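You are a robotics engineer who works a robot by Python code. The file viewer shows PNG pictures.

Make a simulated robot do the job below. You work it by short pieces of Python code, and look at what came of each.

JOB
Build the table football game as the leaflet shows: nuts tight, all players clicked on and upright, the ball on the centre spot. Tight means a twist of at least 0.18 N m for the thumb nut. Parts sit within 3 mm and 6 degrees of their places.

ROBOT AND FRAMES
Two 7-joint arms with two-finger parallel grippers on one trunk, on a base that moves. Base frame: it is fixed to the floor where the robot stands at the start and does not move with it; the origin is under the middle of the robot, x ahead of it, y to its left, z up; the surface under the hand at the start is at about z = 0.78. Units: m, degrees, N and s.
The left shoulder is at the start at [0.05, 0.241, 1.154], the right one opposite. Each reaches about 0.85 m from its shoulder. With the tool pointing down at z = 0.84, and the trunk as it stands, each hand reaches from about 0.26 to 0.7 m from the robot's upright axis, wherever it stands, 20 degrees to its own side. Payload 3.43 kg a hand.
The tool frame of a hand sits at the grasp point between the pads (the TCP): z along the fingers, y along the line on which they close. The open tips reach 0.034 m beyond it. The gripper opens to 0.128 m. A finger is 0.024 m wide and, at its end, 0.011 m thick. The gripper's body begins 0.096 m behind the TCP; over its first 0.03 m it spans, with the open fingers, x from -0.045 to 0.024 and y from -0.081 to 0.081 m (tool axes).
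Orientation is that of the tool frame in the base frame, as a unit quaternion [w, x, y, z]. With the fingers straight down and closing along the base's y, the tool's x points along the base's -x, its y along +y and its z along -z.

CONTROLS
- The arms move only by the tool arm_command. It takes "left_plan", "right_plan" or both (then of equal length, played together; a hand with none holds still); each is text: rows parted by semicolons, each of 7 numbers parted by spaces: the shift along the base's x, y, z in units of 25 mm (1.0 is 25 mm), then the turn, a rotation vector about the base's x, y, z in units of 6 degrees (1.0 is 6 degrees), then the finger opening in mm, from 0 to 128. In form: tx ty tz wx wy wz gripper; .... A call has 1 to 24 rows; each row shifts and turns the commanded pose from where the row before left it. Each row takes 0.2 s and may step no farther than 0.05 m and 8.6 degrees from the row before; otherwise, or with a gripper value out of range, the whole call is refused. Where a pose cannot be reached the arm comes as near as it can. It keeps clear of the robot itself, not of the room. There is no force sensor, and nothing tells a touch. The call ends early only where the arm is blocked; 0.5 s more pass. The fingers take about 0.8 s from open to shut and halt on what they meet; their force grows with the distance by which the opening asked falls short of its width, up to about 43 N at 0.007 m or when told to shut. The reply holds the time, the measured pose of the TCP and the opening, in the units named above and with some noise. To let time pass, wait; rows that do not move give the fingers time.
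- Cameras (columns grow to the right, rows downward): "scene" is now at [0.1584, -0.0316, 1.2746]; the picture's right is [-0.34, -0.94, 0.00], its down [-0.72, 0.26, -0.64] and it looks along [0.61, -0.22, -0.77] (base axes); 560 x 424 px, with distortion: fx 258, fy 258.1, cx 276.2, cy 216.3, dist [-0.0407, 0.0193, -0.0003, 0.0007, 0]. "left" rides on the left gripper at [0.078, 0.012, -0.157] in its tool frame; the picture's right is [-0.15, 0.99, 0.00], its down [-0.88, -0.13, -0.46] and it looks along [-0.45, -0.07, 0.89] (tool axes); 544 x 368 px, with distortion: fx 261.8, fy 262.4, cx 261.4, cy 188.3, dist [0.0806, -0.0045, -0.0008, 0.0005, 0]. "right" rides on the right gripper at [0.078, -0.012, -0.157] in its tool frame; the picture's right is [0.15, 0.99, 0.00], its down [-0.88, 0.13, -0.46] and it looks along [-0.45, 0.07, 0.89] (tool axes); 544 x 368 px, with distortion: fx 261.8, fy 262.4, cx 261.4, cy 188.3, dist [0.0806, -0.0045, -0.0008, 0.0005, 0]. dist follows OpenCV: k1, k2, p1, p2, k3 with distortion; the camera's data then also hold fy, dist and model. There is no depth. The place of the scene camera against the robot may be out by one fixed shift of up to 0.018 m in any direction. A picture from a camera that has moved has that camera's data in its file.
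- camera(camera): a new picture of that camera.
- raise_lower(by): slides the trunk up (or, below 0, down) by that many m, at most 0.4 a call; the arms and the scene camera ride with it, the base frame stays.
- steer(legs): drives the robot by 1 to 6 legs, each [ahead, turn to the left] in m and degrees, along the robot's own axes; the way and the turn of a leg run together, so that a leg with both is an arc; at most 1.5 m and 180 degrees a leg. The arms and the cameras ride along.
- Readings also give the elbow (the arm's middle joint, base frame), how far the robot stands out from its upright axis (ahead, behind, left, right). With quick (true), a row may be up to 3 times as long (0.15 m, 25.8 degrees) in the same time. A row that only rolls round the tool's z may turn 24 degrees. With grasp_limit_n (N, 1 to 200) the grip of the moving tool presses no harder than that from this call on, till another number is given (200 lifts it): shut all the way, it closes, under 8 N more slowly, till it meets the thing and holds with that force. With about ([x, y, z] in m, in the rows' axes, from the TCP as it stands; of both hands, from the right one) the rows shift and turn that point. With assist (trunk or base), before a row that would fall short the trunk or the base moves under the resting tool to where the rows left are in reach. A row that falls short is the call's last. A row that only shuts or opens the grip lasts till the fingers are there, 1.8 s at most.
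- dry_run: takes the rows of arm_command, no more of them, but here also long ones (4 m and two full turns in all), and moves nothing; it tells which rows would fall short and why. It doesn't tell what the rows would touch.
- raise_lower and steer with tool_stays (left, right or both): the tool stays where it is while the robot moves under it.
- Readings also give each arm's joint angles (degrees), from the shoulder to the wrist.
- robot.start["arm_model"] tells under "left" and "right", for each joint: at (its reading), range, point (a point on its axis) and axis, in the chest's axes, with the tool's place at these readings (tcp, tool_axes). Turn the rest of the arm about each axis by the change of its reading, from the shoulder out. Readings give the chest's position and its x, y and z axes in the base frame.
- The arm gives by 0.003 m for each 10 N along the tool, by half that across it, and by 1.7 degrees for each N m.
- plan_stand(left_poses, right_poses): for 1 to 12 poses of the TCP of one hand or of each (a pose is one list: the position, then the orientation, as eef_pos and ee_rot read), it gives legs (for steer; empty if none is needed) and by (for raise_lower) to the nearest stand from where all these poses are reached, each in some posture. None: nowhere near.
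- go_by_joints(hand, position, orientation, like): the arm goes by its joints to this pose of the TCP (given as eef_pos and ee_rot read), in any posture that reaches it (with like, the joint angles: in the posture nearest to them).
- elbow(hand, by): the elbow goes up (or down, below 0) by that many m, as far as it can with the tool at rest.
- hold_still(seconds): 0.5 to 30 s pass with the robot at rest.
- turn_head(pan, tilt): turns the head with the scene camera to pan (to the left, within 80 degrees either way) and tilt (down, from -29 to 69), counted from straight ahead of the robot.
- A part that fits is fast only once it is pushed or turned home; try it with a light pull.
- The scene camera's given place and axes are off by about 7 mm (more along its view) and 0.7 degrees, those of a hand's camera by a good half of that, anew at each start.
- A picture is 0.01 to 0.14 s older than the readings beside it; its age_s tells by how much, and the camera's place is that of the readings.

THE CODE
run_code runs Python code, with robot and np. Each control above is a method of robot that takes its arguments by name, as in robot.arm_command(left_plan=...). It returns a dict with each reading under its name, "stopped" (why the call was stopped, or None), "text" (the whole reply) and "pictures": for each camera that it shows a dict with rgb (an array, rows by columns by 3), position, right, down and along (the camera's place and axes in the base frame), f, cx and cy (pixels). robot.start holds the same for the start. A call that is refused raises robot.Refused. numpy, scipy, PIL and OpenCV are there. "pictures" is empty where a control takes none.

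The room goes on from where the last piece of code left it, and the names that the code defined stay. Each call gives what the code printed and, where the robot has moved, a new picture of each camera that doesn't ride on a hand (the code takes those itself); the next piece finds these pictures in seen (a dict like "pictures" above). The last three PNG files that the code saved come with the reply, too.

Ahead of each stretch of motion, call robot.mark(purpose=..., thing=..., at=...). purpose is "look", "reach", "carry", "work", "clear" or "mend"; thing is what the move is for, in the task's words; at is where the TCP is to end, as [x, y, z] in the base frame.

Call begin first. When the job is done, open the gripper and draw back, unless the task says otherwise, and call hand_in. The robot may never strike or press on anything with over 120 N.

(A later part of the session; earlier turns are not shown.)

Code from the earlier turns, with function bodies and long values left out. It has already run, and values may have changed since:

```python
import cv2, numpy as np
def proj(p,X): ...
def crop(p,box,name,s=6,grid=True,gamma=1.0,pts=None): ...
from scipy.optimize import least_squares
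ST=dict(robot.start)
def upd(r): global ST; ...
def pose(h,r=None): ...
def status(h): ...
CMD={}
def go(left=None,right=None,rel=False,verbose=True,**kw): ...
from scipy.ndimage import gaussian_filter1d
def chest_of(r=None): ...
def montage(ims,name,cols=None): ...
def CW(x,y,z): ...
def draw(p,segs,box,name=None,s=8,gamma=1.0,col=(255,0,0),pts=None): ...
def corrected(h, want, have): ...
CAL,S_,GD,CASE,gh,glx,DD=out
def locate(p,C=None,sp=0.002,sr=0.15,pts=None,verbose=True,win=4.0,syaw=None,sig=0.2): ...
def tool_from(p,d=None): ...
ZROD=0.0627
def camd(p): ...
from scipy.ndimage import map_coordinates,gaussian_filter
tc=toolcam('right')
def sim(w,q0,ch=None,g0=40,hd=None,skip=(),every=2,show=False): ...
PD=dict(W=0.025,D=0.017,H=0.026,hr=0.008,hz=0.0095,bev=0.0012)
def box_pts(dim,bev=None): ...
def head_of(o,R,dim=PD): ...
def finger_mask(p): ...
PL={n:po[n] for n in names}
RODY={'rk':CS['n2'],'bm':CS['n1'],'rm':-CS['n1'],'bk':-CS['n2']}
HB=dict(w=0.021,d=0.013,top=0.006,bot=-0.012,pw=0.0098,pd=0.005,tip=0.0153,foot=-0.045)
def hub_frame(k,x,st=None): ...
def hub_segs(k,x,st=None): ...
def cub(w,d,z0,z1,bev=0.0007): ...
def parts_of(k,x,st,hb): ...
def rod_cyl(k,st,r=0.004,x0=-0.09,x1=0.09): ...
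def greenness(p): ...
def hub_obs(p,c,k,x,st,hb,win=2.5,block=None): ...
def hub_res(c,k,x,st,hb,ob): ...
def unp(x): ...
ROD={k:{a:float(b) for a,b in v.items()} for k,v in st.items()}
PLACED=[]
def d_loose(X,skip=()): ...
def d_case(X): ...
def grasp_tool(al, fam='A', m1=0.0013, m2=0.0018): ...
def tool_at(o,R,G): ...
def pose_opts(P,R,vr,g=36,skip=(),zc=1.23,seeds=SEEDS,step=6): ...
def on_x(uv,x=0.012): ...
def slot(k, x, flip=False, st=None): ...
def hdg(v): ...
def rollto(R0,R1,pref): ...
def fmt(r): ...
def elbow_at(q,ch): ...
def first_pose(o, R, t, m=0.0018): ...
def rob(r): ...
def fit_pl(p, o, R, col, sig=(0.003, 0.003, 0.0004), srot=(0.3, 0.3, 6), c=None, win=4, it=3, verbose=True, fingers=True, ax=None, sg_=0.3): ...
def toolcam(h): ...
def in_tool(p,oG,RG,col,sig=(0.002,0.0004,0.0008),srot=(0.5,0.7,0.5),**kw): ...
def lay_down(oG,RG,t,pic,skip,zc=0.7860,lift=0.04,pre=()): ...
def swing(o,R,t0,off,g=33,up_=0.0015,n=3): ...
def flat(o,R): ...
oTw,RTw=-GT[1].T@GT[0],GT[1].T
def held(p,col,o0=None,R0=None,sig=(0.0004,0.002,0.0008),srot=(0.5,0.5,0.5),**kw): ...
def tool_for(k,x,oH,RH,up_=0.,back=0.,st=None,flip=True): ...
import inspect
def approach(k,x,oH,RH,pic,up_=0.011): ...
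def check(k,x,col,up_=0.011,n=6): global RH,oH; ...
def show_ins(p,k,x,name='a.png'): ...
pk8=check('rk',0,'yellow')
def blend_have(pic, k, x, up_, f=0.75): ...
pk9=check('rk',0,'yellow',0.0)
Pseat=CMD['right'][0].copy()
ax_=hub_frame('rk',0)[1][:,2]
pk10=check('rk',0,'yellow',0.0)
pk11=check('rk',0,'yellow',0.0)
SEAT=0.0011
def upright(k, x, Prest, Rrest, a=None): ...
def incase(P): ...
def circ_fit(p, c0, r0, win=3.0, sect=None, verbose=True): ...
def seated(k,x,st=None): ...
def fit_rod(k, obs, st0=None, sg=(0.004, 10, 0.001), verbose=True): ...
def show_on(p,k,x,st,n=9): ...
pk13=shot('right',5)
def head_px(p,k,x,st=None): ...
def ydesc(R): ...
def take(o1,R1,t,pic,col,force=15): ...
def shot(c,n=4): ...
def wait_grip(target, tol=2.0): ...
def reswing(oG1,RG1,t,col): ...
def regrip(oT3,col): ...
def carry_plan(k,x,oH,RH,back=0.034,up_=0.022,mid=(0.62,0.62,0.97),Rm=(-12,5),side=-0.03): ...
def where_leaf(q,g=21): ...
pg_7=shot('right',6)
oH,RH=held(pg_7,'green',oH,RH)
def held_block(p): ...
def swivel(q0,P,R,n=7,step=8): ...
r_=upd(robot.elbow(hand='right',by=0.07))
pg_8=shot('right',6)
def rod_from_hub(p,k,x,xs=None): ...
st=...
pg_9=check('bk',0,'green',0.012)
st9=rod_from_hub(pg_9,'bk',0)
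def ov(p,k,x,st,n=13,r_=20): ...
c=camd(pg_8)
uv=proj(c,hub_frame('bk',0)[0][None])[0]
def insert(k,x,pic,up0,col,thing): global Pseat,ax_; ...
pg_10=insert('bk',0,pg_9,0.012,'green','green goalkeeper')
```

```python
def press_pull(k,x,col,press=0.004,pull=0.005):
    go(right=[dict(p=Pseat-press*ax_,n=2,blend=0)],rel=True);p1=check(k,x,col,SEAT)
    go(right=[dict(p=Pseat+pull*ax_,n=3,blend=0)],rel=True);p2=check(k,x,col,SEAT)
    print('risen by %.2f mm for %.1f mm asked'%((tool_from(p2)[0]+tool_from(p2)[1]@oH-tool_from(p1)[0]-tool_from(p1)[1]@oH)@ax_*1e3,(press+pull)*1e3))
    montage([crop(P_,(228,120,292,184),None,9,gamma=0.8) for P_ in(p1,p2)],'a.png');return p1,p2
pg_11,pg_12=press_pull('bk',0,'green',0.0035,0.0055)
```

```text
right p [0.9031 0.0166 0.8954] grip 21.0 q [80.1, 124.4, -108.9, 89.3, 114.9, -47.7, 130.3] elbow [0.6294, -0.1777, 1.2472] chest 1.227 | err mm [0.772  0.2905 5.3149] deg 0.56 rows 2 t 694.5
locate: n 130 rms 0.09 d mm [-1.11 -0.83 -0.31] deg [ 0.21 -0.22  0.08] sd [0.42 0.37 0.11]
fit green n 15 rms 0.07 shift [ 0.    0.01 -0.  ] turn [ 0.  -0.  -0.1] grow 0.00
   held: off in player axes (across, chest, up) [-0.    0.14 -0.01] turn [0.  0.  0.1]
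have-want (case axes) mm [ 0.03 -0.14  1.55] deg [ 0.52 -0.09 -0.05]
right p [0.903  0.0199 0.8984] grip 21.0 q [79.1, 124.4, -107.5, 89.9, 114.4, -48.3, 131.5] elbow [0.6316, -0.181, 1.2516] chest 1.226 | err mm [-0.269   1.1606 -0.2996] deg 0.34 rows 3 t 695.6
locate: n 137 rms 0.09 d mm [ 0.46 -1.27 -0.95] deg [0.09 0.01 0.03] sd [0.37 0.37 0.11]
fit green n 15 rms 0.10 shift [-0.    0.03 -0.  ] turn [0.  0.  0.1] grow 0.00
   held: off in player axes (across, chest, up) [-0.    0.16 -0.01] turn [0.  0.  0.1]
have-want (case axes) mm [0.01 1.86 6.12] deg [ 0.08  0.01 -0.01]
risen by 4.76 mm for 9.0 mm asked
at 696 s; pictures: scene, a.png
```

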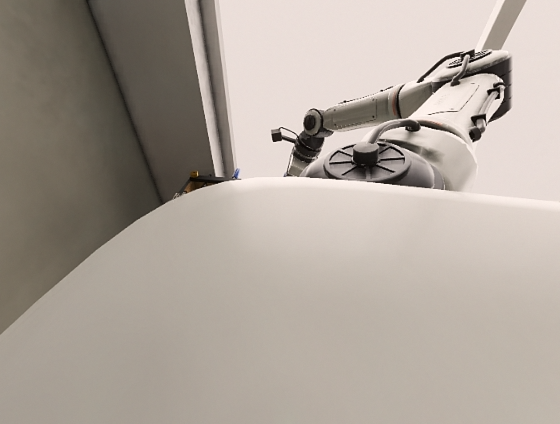

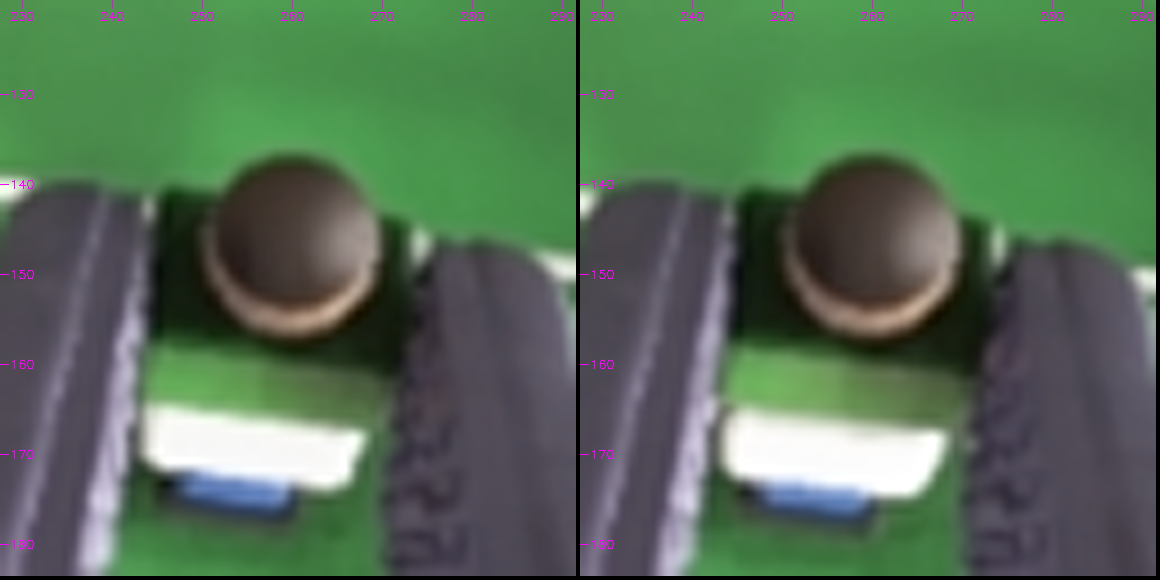

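```python
def rod_lift(p1,p2,k,verbose=True):
    # how far the rod's collars and ends rose between two located pictures (patch match on the rod's axial plane)
    c1,c2=camd(p1),camd(p2);g1,g2=[gaussian_filter(p['rgb'].astype(float).mean(2),0.7) for p in(p1,p2)];st=ROD[k];hs=-1 if k[0]=='r' else 1;out=[]
    xc=0.066 if k[1]=='k' else 0.0745
    for nm,x0,x1 in(('cap',-hs*0.150,-hs*0.122),('handle',hs*0.118,hs*0.142),('collar-',-xc-0.009,-xc+0.009),('collar+',xc-0.009,xc+0.009)):
        X=np.array([CW(x+st['s'],RODY[k]+st['dy']+y,ZROD+st['dz']+0.002) for x in np.linspace(x0,x1,40) for y in np.linspace(-0.003,0.003,7)])
        smp=lambda g,c,X:map_coordinates(g,proj(c,X).T[::-1],order=1);a=smp(g1,c1,X)
        def f(v):
            b=smp(g2,c2,X+CASE['R']@[v[0],0,0]);return (b-b.mean())/b.std()-(a-a.mean())/a.std()
        s=least_squares(f,[0.],x_scale=[1e-3],diff_step=None);sl=(c2['position']-X.mean(0))@CASE['R'];out.append((s.x[0],-sl[0]/sl[2],np.sqrt(np.mean(s.fun**2))))
    o=np.array(out);A=np.c_[np.ones(4),o[:,1]];w_=1/np.maximum(o[:,2],0.05);sol=np.linalg.lstsq(A*w_[:,None],o[:,0]*w_,rcond=None)[0]
    if verbose: print(k,'apparent x shifts',(o[:,0]*1e3).round(2),'rms',o[:,2].round(2),'-> slide %.2f lift %.2f mm'%(sol[0]*1e3,sol[1]*1e3))
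    return sol
for a_,b_,k in((pk8,pk9,'rk'),(pk9,pk10,'rk'),(pk10,pk11,'rk'),(pk10,pk13,'rk'),(pg_9,pg_10,'bk'),(pg_10,pg_11,'bk'),(pg_11,pg_12,'bk')): rod_lift(a_,b_,k)
montage([cv2.resize(P_['rgb'][90:230,40:520],None,fx=3,fy=3,interpolation=cv2.INTER_CUBIC) for P_ in(pk11,pg_12)],'a.png',1)
```

```text
rk apparent x shifts [-0.09 -0.42 -0.65 -0.45] rms [0.17 0.05 0.09 0.05] -> slide -0.45 lift 0.04 mm
rk apparent x shifts [-0.06 -0.12  0.12  0.03] rms [0.05 0.08 0.04 0.02] -> slide 0.03 lift -0.05 mm
rk apparent x shifts [ 0.53  0.15 -0.38  0.49] rms [0.19 0.12 0.09 0.1 ] -> slide 0.13 lift 0.58 mm
rk apparent x shifts [2.55 0.28 3.37 3.29] rms [0.55 0.22 0.07 0.06] -> slide 3.17 lift 0.56 mm
bk apparent x shifts [ 0.06  0.38 -0.11  0.32] rms [0.14 0.07 0.15 0.17] -> slide 0.16 lift 0.33 mm
bk apparent x shifts [-0.    0.    0.06  0.02] rms [0.04 0.02 0.03 0.04] -> slide 0.02 lift -0.01 mm
bk apparent x shifts [ 0.14 -0.33 -0.04  0.08] rms [0.16 0.12 0.23 0.28] -> slide -0.07 lift -0.36 mm
at 696 s; pictures: a.png
```

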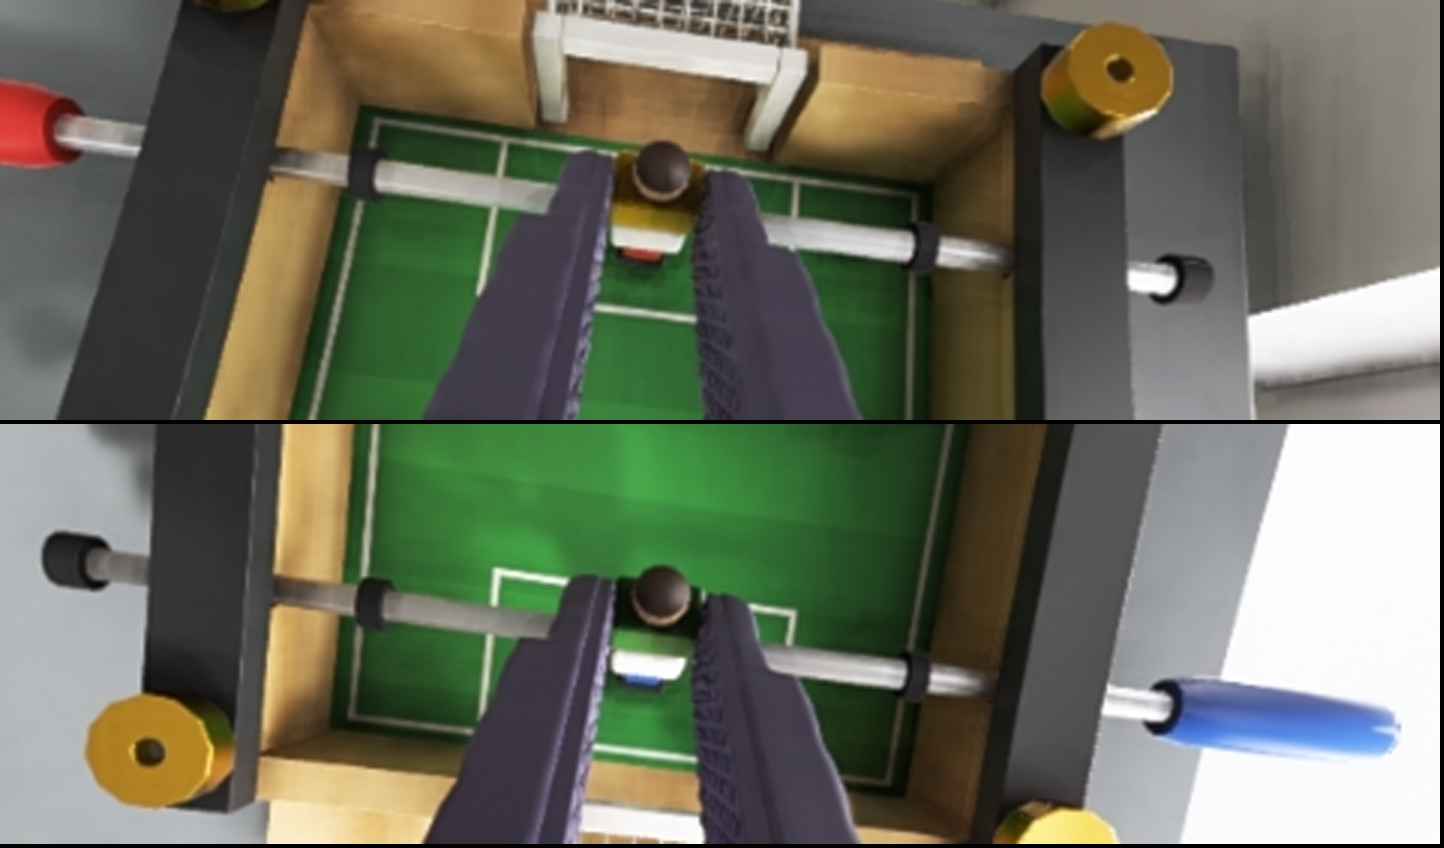

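```python
def collar_x(p,k,xc):
    # both edges of a dark collar along the rod's axis, in mm along the rod as the located camera sees it
    c=camd(p);st=ROD[k];g=p['rgb'].astype(float).mean(2);xs=np.linspace(xc-0.012,xc+0.012,241)
    pr=np.mean([map_coordinates(g,proj(c,np.array([CW(x,RODY[k]+st['dy']+y,ZROD+st['dz']) for x in xs])).T[::-1],order=1) for y in(-0.001,0,0.001)],0)
    d=np.gradient(gaussian_filter1d(pr,3));e=[]
    for sg_ in(-1,1):
        j=np.argmax(sg_*d);w_=np.clip(sg_*d-0.5*sg_*d[j],0,None)*(np.abs(xs-xs[j])<0.0015);e.append(w_@xs/w_.sum())
    return np.array(e)*1e3
for n,k in(('pk8','rk'),('pk9','rk'),('pk10','rk'),('pk11','rk'),('pk13','rk'),('pk16','rk'),('pg_9','bk'),('pg_10','bk'),('pg_11','bk'),('pg_12','bk')):
    p_=globals()[n];a_,b_=collar_x(p_,k,-0.064),collar_x(p_,k,0.064);c=camd(p_);h_=incase(c['position'])[2]-(ZROD+ROD[k]['dz'])*1e3;sp_=b_.mean()-a_.mean()
    print(n,a_.round(2),b_.round(2),'spacing %.2f'%sp_,'camera over rod %.1f'%h_,'height if 128 apart %.2f'%(h_*(1-128/sp_)))
for n in('pk6','pk8','pk9','pk10','pk11','pg_8','pg_9','pg_10','pg_11','pg_12'):
    print(n,end=' ');circ_fit(globals()[n],(260,146.5),9.9,2,sect=lambda a:200<a<340 or 50<a<130)
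```

```text
pk8 [-74.5  -72.57] [72.39 74.28] spacing 146.87 camera over rod 208.0 height if 128 apart 26.74
pk9 [-75.12 -73.16] [71.99 73.83] spacing 147.05 camera over rod 199.2 height if 128 apart 25.81
pk10 [-57.66 -73.07] [71.99 73.84] spacing 138.28 camera over rod 198.7 height if 128 apart 14.78
pk11 [-75.26 -73.42] [72.46 74.49] spacing 147.81 camera over rod 200.7 height if 128 apart 26.91
pk13 [-75.77 -69.64] [75.19 66.82] spacing 143.71 camera over rod 204.5 height if 128 apart 22.35
pk16 [-74.68 -72.64] [72.7  74.73] spacing 147.38 camera over rod 192.1 height if 128 apart 25.26
pg_9 [-59.46 -71.26] [73.71 75.52] spacing 139.98 camera over rod 223.2 height if 128 apart 19.10
pg_10 [-63.23 -71.39] [74.03 75.71] spacing 142.18 camera over rod 214.6 height if 128 apart 21.40
pg_11 [-55.64 -71.32] [74.01 75.71] spacing 138.34 camera over rod 214.6 height if 128 apart 16.04
pg_12 [-63.27 -71.1 ] [73.96 75.73] spacing 142.03 camera over rod 219.1 height if 128 apart 21.64
pk6 circle [260.15 146.7 ] 9.91 n 12 med 0.06
pk8 circle [260.28 146.46] 9.91 n 20 med 0.08
pk9 circle [260.27 146.43] 9.94 n 20 med 0.05
pk10 circle [260.26 146.44] 9.94 n 20 med 0.06
pk11 circle [260.3  146.43] 9.96 n 20 med 0.05
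pg_8 circle [259.9  146.73] 9.84 n 20 med 0.06
pg_9 circle [259.9  146.63] 9.9 n 20 med 0.03
pg_10 circle [259.93 146.64] 9.9 n 20 med 0.06
pg_11 circle [259.9  146.63] 9.9 n 20 med 0.06
pg_12 circle [259.89 146.63] 9.91 n 20 med 0.05
at 696 s; pictures: none, as the robot has not moved
```

```python
def rod_height(p,k,n=''):
    s_=ROD[k]['s'];a_,b_=collar_x(p,k,-0.0735+s_),collar_x(p,k,0.0735+s_);c=camd(p);h_=incase(c['position'])[2]-(ZROD+ROD[k]['dz'])*1e3;sp_=b_.mean()-a_.mean();hh=h_*(1-147.0/sp_)
    t_,R_=tool_from(p);print(n,a_.round(2),b_.round(2),'spacing %.2f'%sp_,'rod height %.2f'%hh,'tool over rod %.2f'%np.hypot(incase(t_+R_@oTw)[2]-(ZROD+ROD[k]['dz'])*1e3-hh,incase(t_+R_@oTw)[1]-(RODY[k]+ROD[k]['dy'])*1e3));return hh
for n,k in(('pk7','rk'),('pk8','rk'),('pk9','rk'),('pk10','rk'),('pk11','rk'),('pk13','rk'),('pk16','rk'),('pg_8','bk'),('pg_9','bk'),('pg_10','bk'),('pg_11','bk'),('pg_12','bk')): rod_height(globals()[n],k,n)
```

```text
pk7 [-79.17 -72.38] [72.04 78.93] spacing 151.26 rod height 6.13 tool over rod 45.98
pk8 [-79.52 -72.57] [72.39 79.4 ] spacing 151.95 rod height 6.77 tool over rod 19.70
pk9 [-79.99 -73.16] [71.99 78.99] spacing 152.06 rod height 6.63 tool over rod 11.22
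pk10 [-79.94 -73.07] [71.99 78.99] spacing 152.00 rod height 6.53 tool over rod 11.27
pk11 [-80.25 -73.42] [72.46 79.45] spacing 152.79 rod height 7.61 tool over rod 11.17
pk13 [-76.81 -69.64] [75.31 82.35] spacing 152.05 rod height 6.79 tool over rod 11.52
pk16 [-79.43 -72.64] [72.7  79.69] spacing 152.23 rod height 6.60 tool over rod 11.98
pg_8 [-78.45 -71.58] [73.38 80.06] spacing 151.73 rod height 7.55 tool over rod 43.69
pg_9 [-78.13 -71.26] [73.71 80.77] spacing 151.94 rod height 7.25 tool over rod 21.72
pg_10 [-78.17 -71.39] [74.03 81.03] spacing 152.31 rod height 7.48 tool over rod 12.24
pg_11 [-78.14 -71.32] [74.01 81.08] spacing 152.28 rod height 7.43 tool over rod 12.22
pg_12 [-78.2 -71.1] [73.96 80.96] spacing 152.11 rod height 7.36 tool over rod 17.06
at 696 s; pictures: none, as the robot has not moved
```

```python
lat_=hub_frame('bk',0)[1][:,1];Pc=Pseat+0.0016*ax_+0.0002*lat_
go(right=[dict(p=Pc,n=2,blend=0),dict(p=Pc-0.007*ax_+0.27*0.007*lat_,n=3)],rel=True,grasp_limit_n=200)
pg_13=check('bk',0,'green',SEAT);rod_height(pg_13,'bk');circ_fit(pg_13,(260,146.5),9.9,2,sect=lambda a:200<a<340 or 50<a<130)
montage([crop(P_,(228,120,292,184),None,9,gamma=0.8) for P_ in(pg_11,pg_13,pk10)],'a.png')
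```

```text
right p [0.9047 0.0176 0.8937] grip 20.9 q [80.0, 124.3, -109.1, 89.3, 115.1, -47.3, 130.3] elbow [0.6305, -0.1785, 1.2493] chest 1.226 | err mm [ 1.8482 -0.062   6.0387] deg 0.66 rows 5 t 696.8
locate: n 132 rms 0.10 d mm [-0.02 -0.13  0.5 ] deg [ 0.22 -0.06  0.1 ] sd [0.4  0.37 0.11]
fit green n 15 rms 0.08 shift [ 0.   -0.02  0.  ] turn [-0.  -0.  -0.1] grow 0.00
   held: off in player axes (across, chest, up) [-0.    0.14 -0.01] turn [0.  0.  0.1]
have-want (case axes) mm [0.15 0.72 1.06] deg [ 0.65 -0.16 -0.1 ]
 [-77.91 -71.15] [74.01 81.16] spacing 152.11 rod height 7.20 tool over rod 12.47
circle [259.92 146.62] 9.89 n 20 med 0.05
at 697 s; pictures: scene, a.png
```

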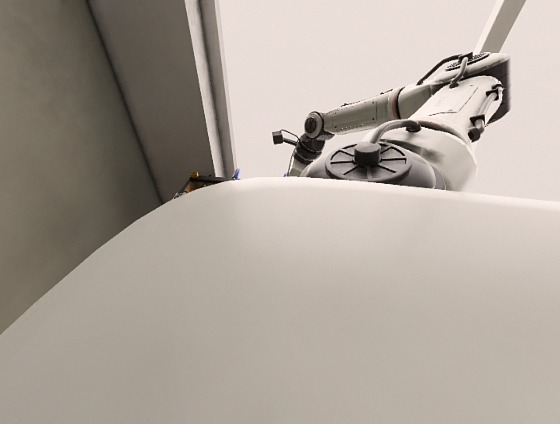

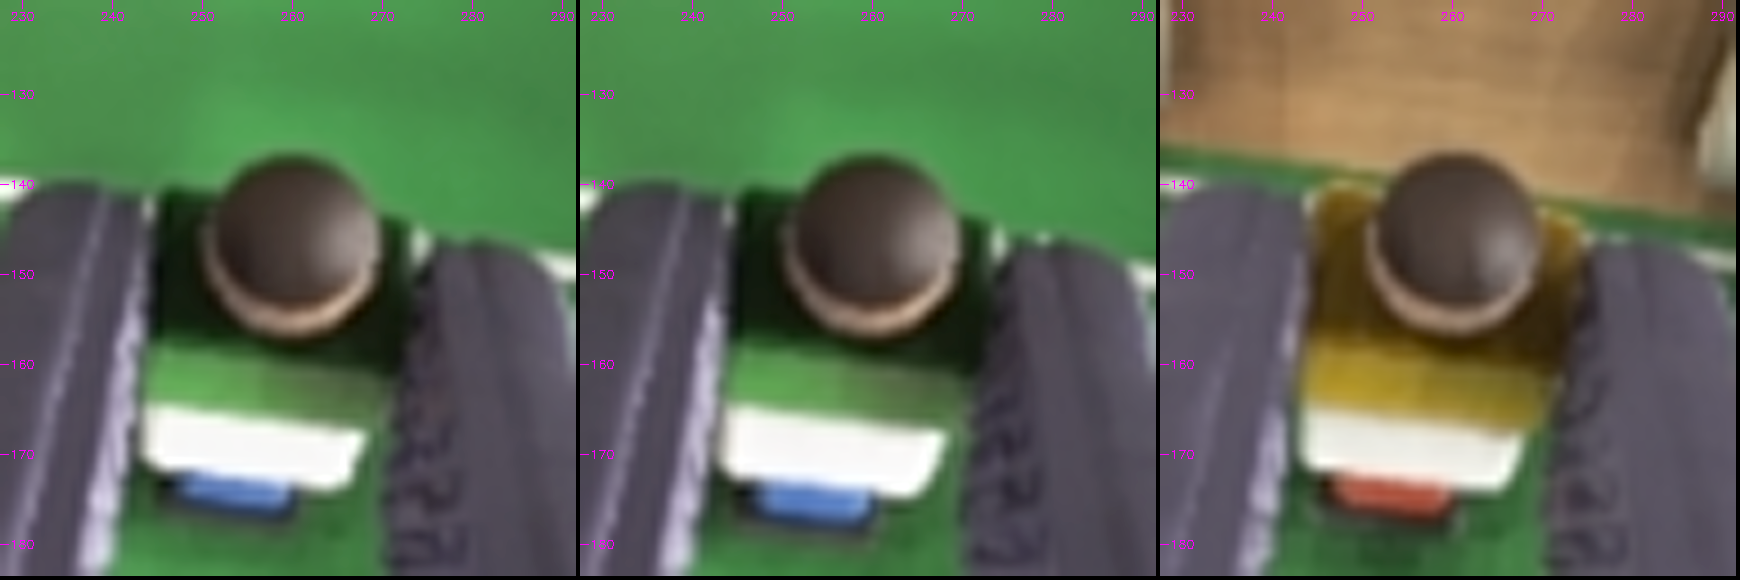

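```python
go(right=[dict(p=Pc+0.004*ax_,n=3,blend=0)],rel=True)
pg_14=check('bk',0,'green',SEAT);rod_height(pg_14,'bk')
montage([crop(P_,(228,120,292,184),None,9,gamma=0.8) for P_ in(pg_13,pg_14)],'a.png')
```

```text
right p [0.9048 0.018  0.898 ] grip 20.9 q [78.9, 124.4, -107.5, 89.8, 114.7, -48.2, 131.3] elbow [0.6278, -0.1779, 1.2503] chest 1.224 | err mm [ 1.4514 -0.945  -0.7374] deg 0.21 rows 3 t 697.8
locate: n 134 rms 0.10 d mm [ 0.44 -1.76 -1.67] deg [ 0.2  -0.1   0.01] sd [0.41 0.41 0.12]
fit green n 15 rms 0.10 shift [-0.   -0.03  0.  ] turn [-0.  0.  0.] grow -0.00
   held: off in player axes (across, chest, up) [-0.    0.11 -0.  ] turn [0.  0.  0.1]
have-want (case axes) mm [0.32 1.24 5.59] deg [ 0.06  0.01 -0.03]
 [-78.05 -71.14] [74.   80.95] spacing 152.07 rod height 7.29 tool over rod 16.38
at 698 s; pictures: scene, a.png
```

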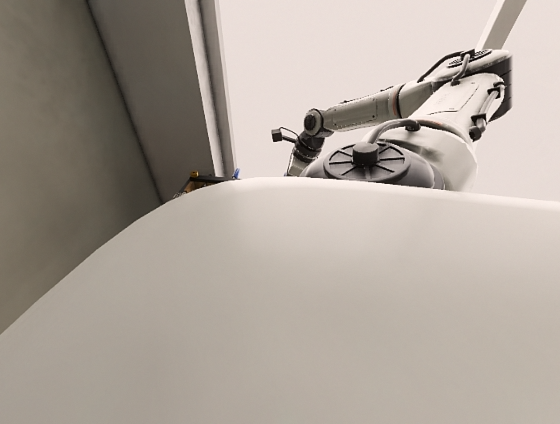

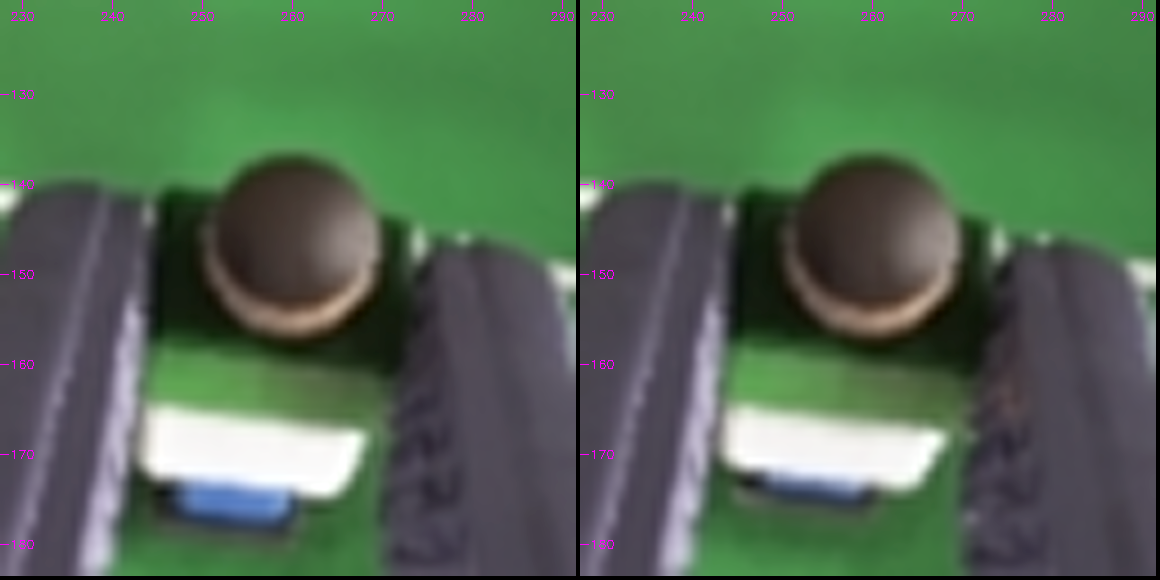

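```python
Rc=CMD['right'][1];P1=Pc+0.0003*lat_;w=[dict(p=P1,n=2,blend=0)]
for f_ in(0.25,0.5,0.75,1.0):
    Pu,Ru=upright('bk',0,P1,Rc,ROD['bk']['a']*f_);w.append(dict(p=Pu,R=Ru,n=1))
ROD['bk']=dict(ROD['bk'],a=0.);ax_=CASE['R'][:,2];lat_=CASE['R'][:,1]
w.append(dict(p=Pu-0.005*ax_+0.27*0.005*lat_,n=2))
r=sim(w,ST['right_joint angles'],g0=21,every=1);print(fmt(r),'leaf %.3f'%r['c']['leaf'])
go(right=w,rel=True);ch,hd=chest_of();print(where_leaf(np.array(ST['right_joint angles'])))
pg_15=check('bk',0,'green',SEAT);rod_height(pg_15,'bk');circ_fit(pg_15,(260,146.5),9.9,2,sect=lambda a:200<a<340 or 50<a<130)
montage([crop(P_,(228,120,292,184),None,9,gamma=0.8) for P_ in(pg_13,pg_15,pk10)],'a.png')
```

```text
err 0.0000 q [  97.  135. -118.   86.  125.  -47.  110.] lim 11@2 dq 5 n 8 {'leaf': 0.05, 'fcase': 0.011, 'frods': 0.007} leaf 0.050
right p [0.898  0.0046 0.889 ] grip 20.9 q [97.3, 135.1, -117.7, 85.8, 125.9, -47.1, 108.9] elbow [0.5813, -0.2076, 1.1904] chest 1.226 | err mm [-0.3246 -1.3713  4.3783] deg 0.61 rows 8 t 699.6
upper 0.094 fore 0.051 wrist 0.138 body 0.103 elbow [0.614 0.036 1.191]
locate: n 132 rms 0.06 d mm [-1.48 -1.41 -0.8 ] deg [-0.02 -0.21  0.09] sd [0.52 0.27 0.13]
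fit green n 15 rms 0.12 shift [-0.   -0.01  0.  ] turn [-0.   0.   0.1] grow -0.00
   held: off in player axes (across, chest, up) [-0.   0.1 -0. ] turn [0.  0.1 0.2]
have-want (case axes) mm [-0.19  0.6   1.18] deg [ 0.46 -0.08 -0.04]
 [-78.21 -71.23] [73.8  80.82] spacing 152.03 rod height 6.77 tool over rod 12.16
circle [260.01 146.59] 9.9 n 20 med 0.04
at 700 s; pictures: scene, a.png
```

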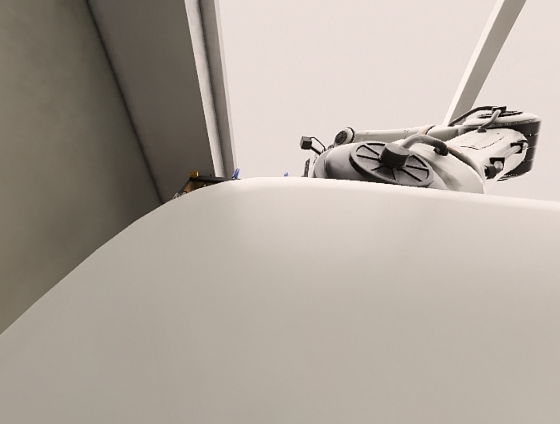

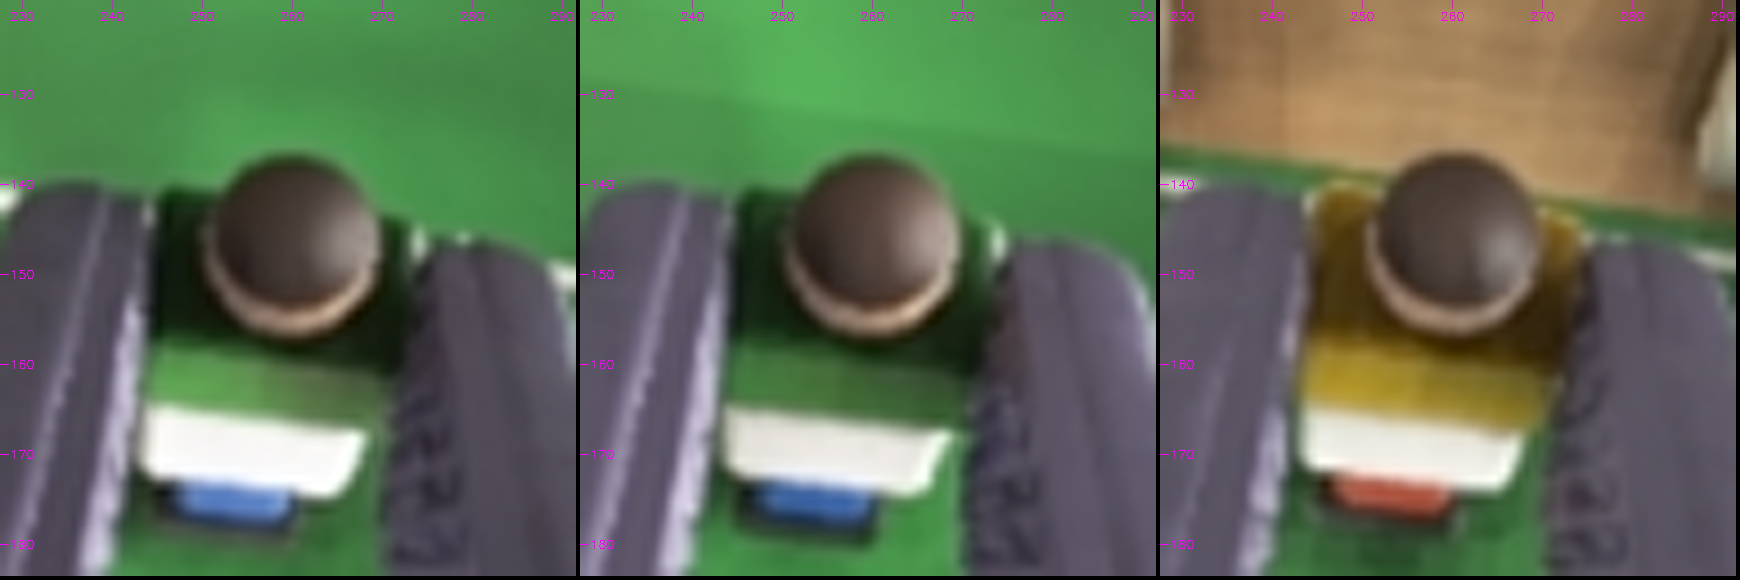

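```python
go(right=[dict(p=Pu-0.0095*ax_+0.0018*lat_,n=3,blend=0)],rel=True)
pg_16=check('bk',0,'green',SEAT);rod_height(pg_16,'bk');circ_fit(pg_16,(260,146.5),9.9,2,sect=lambda a:200<a<340 or 50<a<130)
montage([crop(P_,(228,120,292,184),None,9,gamma=0.8) for P_ in(pg_15,pg_16,pk10)],'a.png');print(where_leaf(np.array(ST['right_joint angles'])))
```

```text
right p [0.898  0.0045 0.8887] grip 20.9 q [97.9, 135.2, -118.0, 85.4, 126.2, -47.2, 108.2] elbow [0.5791, -0.2074, 1.1862] chest 1.226 | err mm [-0.4871 -1.891   8.5783] deg 1.17 rows 3 t 700.4
locate: n 134 rms 0.05 d mm [-0.25 -0.94 -0.25] deg [ 0.09 -0.25  0.07] sd [0.51 0.25 0.14]
fit green n 15 rms 0.12 shift [-0.    0.01 -0.  ] turn [0. 0. 0.] grow 0.00
   held: off in player axes (across, chest, up) [-0.    0.11 -0.  ] turn [0.  0.1 0.2]
have-want (case axes) mm [-0.37  0.41  0.69] deg [ 1.11 -0.24 -0.06]
 [-78.2  -71.19] [73.66 80.78] spacing 151.92 rod height 6.60 tool over rod 12.14
circle [259.98 146.59] 9.92 n 20 med 0.04
upper 0.092 fore 0.049 wrist 0.138 body 0.104 elbow [0.613 0.035 1.189]
at 701 s; pictures: scene, a.png
```

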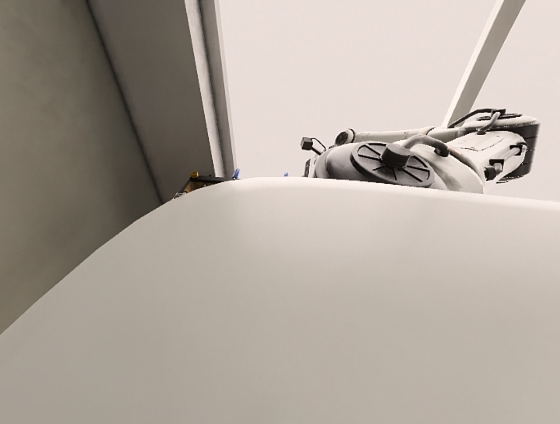

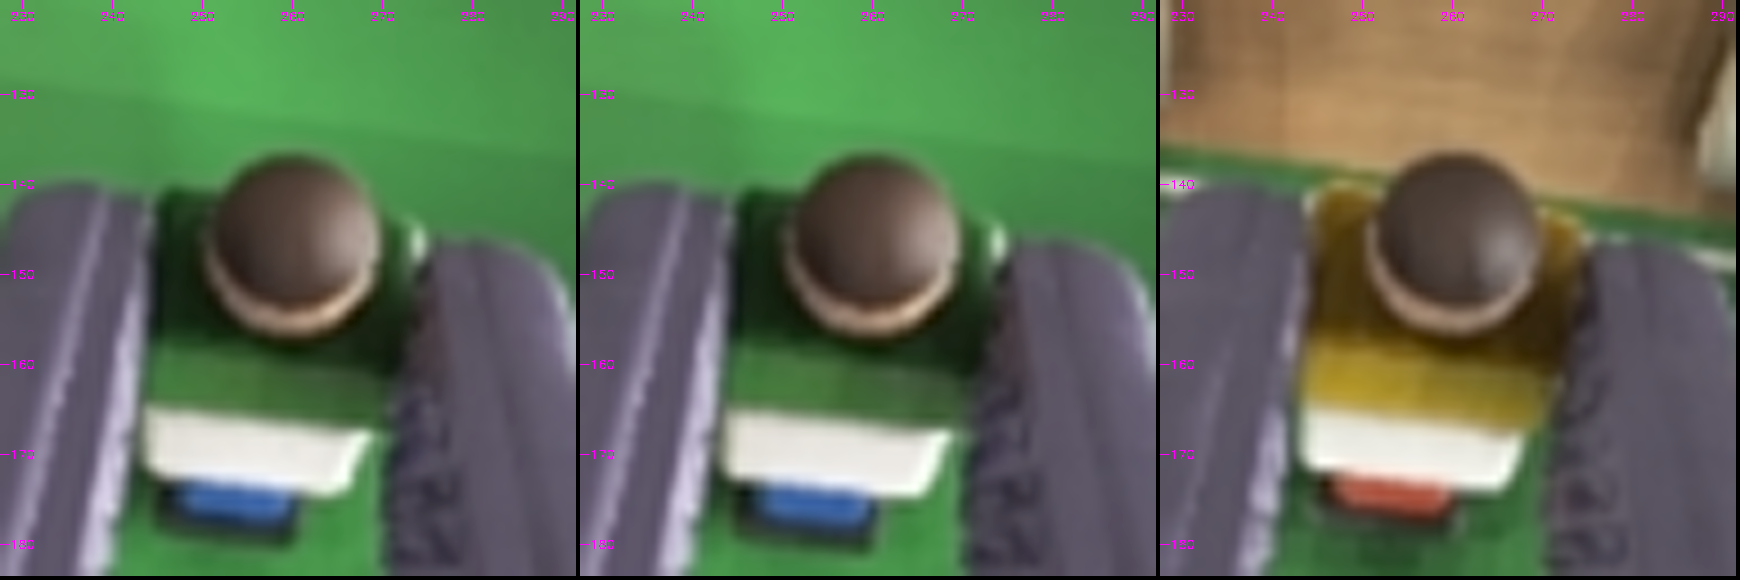

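```python
go(right=[dict(p=Pu+0.0035*ax_,n=3,blend=0)],rel=True)
pg_17=check('bk',0,'green',SEAT);rod_height(pg_17,'bk')
montage([crop(P_,(228,120,292,184),None,9,gamma=0.8) for P_ in(pg_16,pg_17,pk11)],'a.png')
```

```text
right p [0.8987 0.0036 0.8925] grip 20.9 q [96.0, 135.1, -116.7, 86.5, 125.7, -47.3, 109.7] elbow [0.5779, -0.2084, 1.1939] chest 1.225 | err mm [ 0.863  -1.1124 -0.6217] deg 0.17 rows 3 t 701.4
locate: n 131 rms 0.07 d mm [-0.54  0.2  -0.39] deg [ 0.02 -0.24  0.05] sd [0.55 0.28 0.14]
fit green n 14 rms 0.06 shift [-0.    0.01 -0.  ] turn [0. 0. 0.] grow 0.00
   held: off in player axes (across, chest, up) [-0.    0.12 -0.01] turn [0.  0.1 0.2]
have-want (case axes) mm [-0.08 -0.61  4.44] deg [-0.09 -0.06  0.01]
 [-78.34 -71.23] [73.67 80.75] spacing 152.00 rod height 6.85 tool over rod 15.08
at 701 s; pictures: scene, a.png
```

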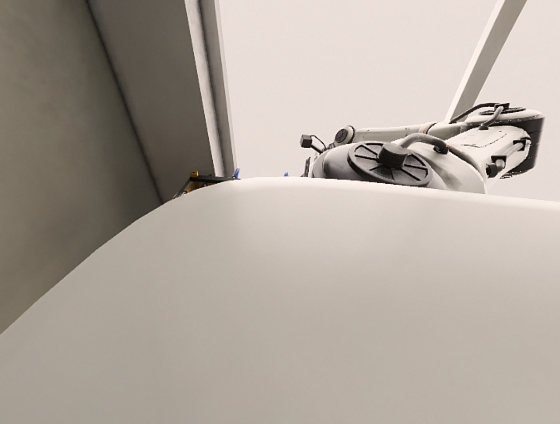

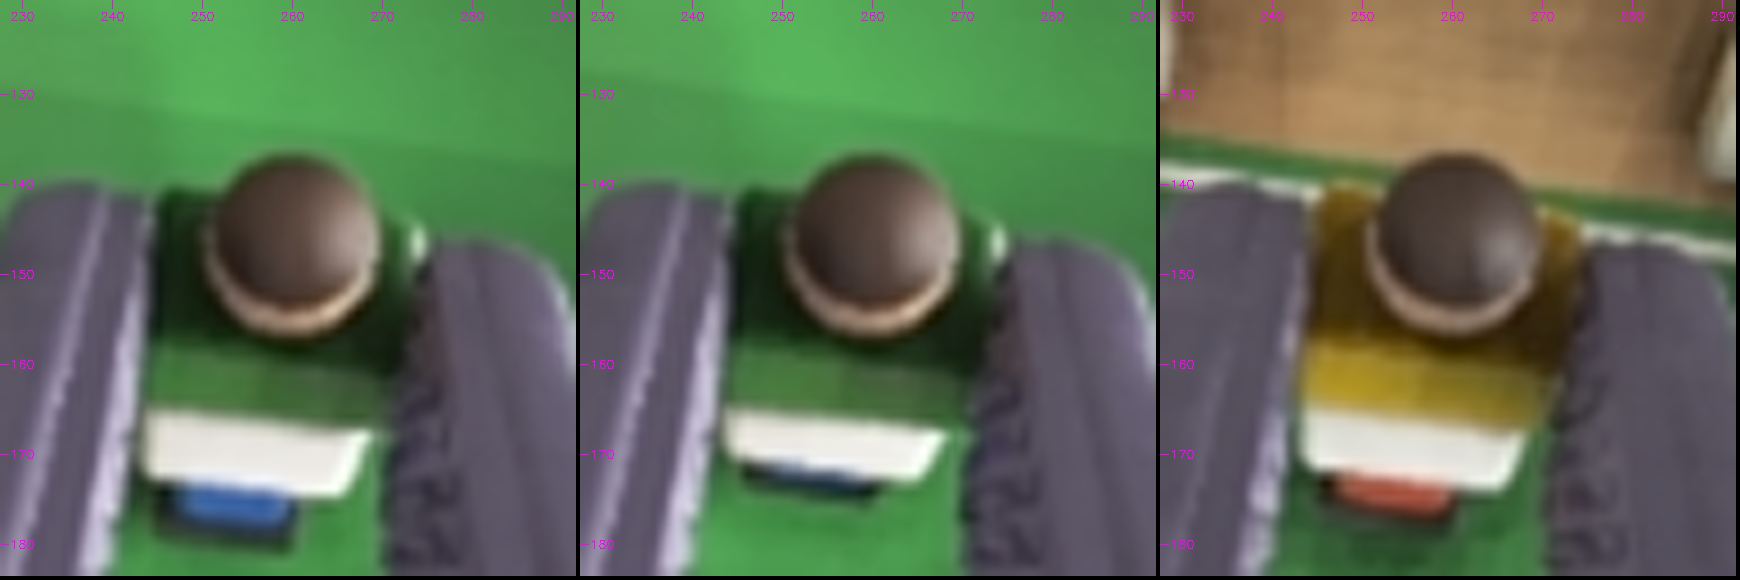

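```python
Pz=Pu+0.0005*lat_
go(right=[dict(p=Pz+0.0004*ax_,n=2,blend=0),dict(p=Pz-0.005*ax_+0.001*lat_,n=2),dict(n=1)],rel=True)
pg_18=check('bk',0,'green',SEAT);rod_height(pg_18,'bk')
go(right=[dict(p=Pz+0.0017*ax_,n=3,blend=0)],rel=True)
pg_19=check('bk',0,'green',SEAT);rod_height(pg_19,'bk')
montage([crop(P_,(228,120,292,184),None,9,gamma=0.8) for P_ in(pg_18,pg_19,pk11)],'a.png')
```

```text
right p [0.9006 0.0053 0.8902] grip 20.9 q [97.1, 134.8, -117.7, 85.8, 125.9, -46.9, 109.0] elbow [0.5828, -0.2079, 1.1936] chest 1.225 | err mm [ 2.2213 -0.8112  5.5783] deg 0.42 rows 5 t 702.5
locate: n 134 rms 0.06 d mm [-0.61 -1.   -0.17] deg [ 0.05 -0.18  0.06] sd [0.51 0.26 0.13]
fit green n 15 rms 0.05 shift [ 0.  0. -0.] turn [ 0. -0. -0.] grow 0.00
   held: off in player axes (across, chest, up) [-0.    0.13 -0.01] turn [0.  0.1 0.2]
have-want (case axes) mm [0.35 1.1  1.18] deg [ 0.34 -0.27 -0.04]
 [-77.5  -70.57] [74.21 81.39] spacing 151.83 rod height 6.52 tool over rod 12.41
right p [0.8997 0.0058 0.8909] grip 20.9 q [96.3, 134.8, -117.0, 86.2, 125.7, -47.1, 109.7] elbow [0.5817, -0.2069, 1.1951] chest 1.225 | err mm [ 1.6824  0.6213 -0.4217] deg 0.06 rows 3 t 703.6
locate: n 132 rms 0.06 d mm [-0.61 -1.37  0.35] deg [ 0.04 -0.21  0.04] sd [0.53 0.27 0.14]
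fit green n 15 rms 0.07 shift [ 0.  0. -0.] turn [ 0. -0. -0.] grow 0.00
   held: off in player axes (across, chest, up) [-0.    0.13 -0.01] turn [0.  0.1 0.2]
have-want (case axes) mm [0.62 1.26 2.99] deg [-0.09 -0.12  0.03]
 [-77.46 -70.55] [74.27 81.32] spacing 151.80 rod height 6.54 tool over rod 13.99
at 704 s; pictures: scene, a.png
```

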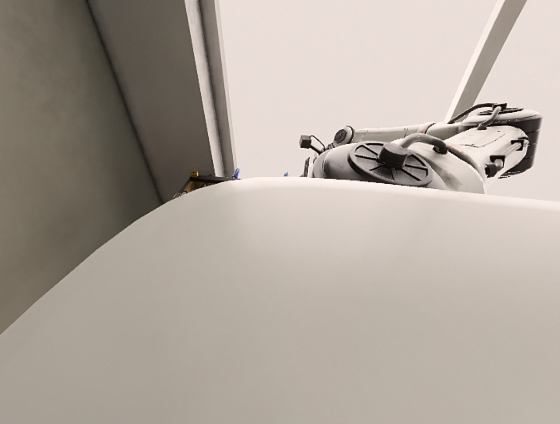

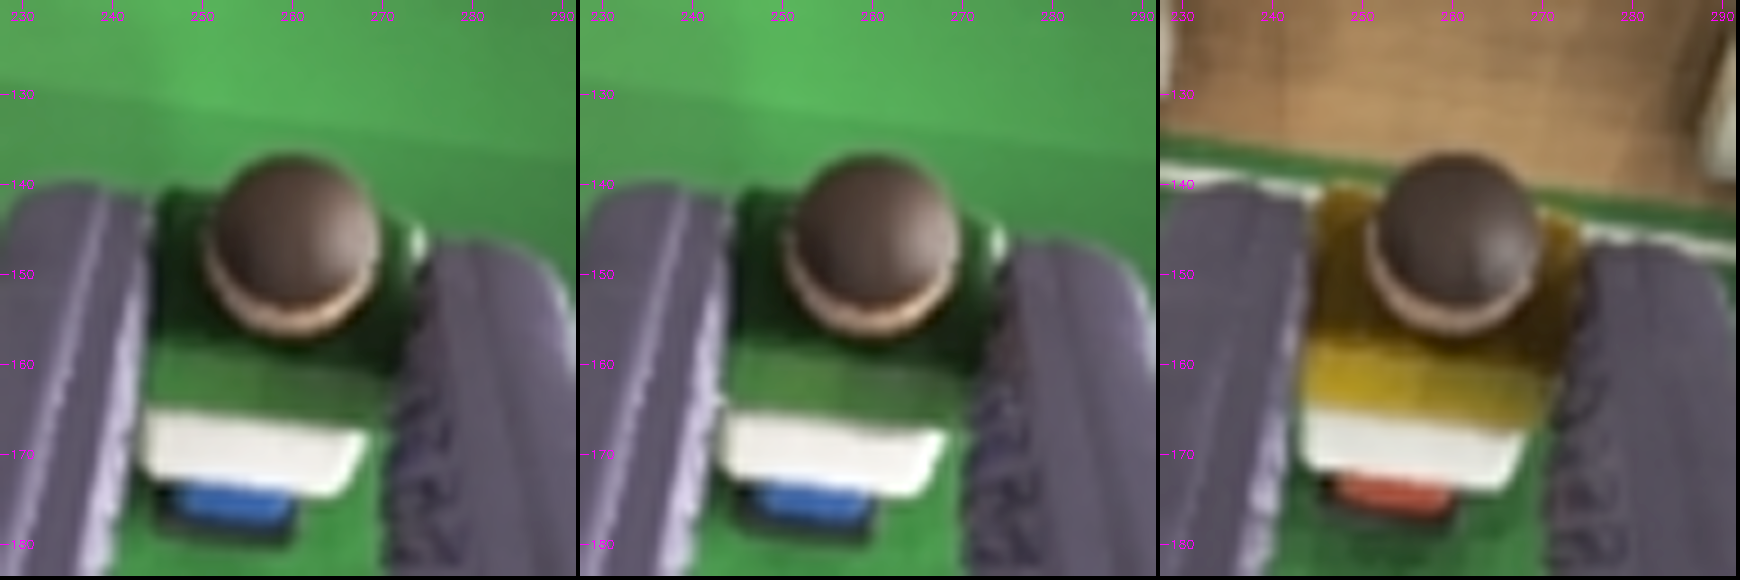

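```python
def closeups(X,rad,names=None,top=8,size=300,dirf=None,tmax=1e9,tmin=0):
    out=[]
    for n,p in list(globals().items()):
        if isinstance(p,dict) and 'rgb' in p and p.get('cam')=='right' and 'r' in p and tmin<=p['r'].get('t',0)<=tmax and len(n)>1:
            try: c=camd(p)
            except Exception: continue
            z=(X-c['position'])@c['along']
            if z<0.05: continue
            uv=proj(c,X[None])[0]
            if not(12<uv[0]<532 and 12<uv[1]<356): continue
            try:
                if finger_mask(p)[int(uv[1]),int(uv[0])]: continue
            except Exception: continue
            d_=(c['position']-X)/np.linalg.norm(c['position']-X)
            if dirf is None or dirf(d_): out.append((z,n,uv,d_))
    out.sort(key=lambda a:a[0]);ims=[];seen_=[]
    for z,n,uv,d_ in out:
        if any(d_@e>0.985 for e in seen_): continue
        seen_.append(d_);r_=max(8,262*rad/z);im=crop(globals()[n],(uv[0]-r_,uv[1]-r_,uv[0]+r_,uv[1]+r_),None,8,False,0.75);im=cv2.resize(im,(size,size),interpolation=cv2.INTER_CUBIC)
        cv2.putText(im,'%s %.2f %s'%(n,z,(CASE['R'].T@d_).round(1)),(3,size-6),0,.42,(255,0,255),1);ims.append(im)
        if len(ims)>=top: break
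    return ims
ims=[]
for nm in('yellow','green','blue1','blue2','red1','red2','red3'):
    a_=closeups(PL[nm][0]+PL[nm][1][:,2]*0.005,0.03,top=6,size=260,tmax=648 if nm=='yellow' else 675.5);ims+=a_+[np.zeros((260,260,3),np.uint8)]*(6-len(a_))
montage(ims[:24],'a.png',6);montage(ims[24:],'b.png',6)
```

```text
at 704 s; pictures: a.png, b.png
```

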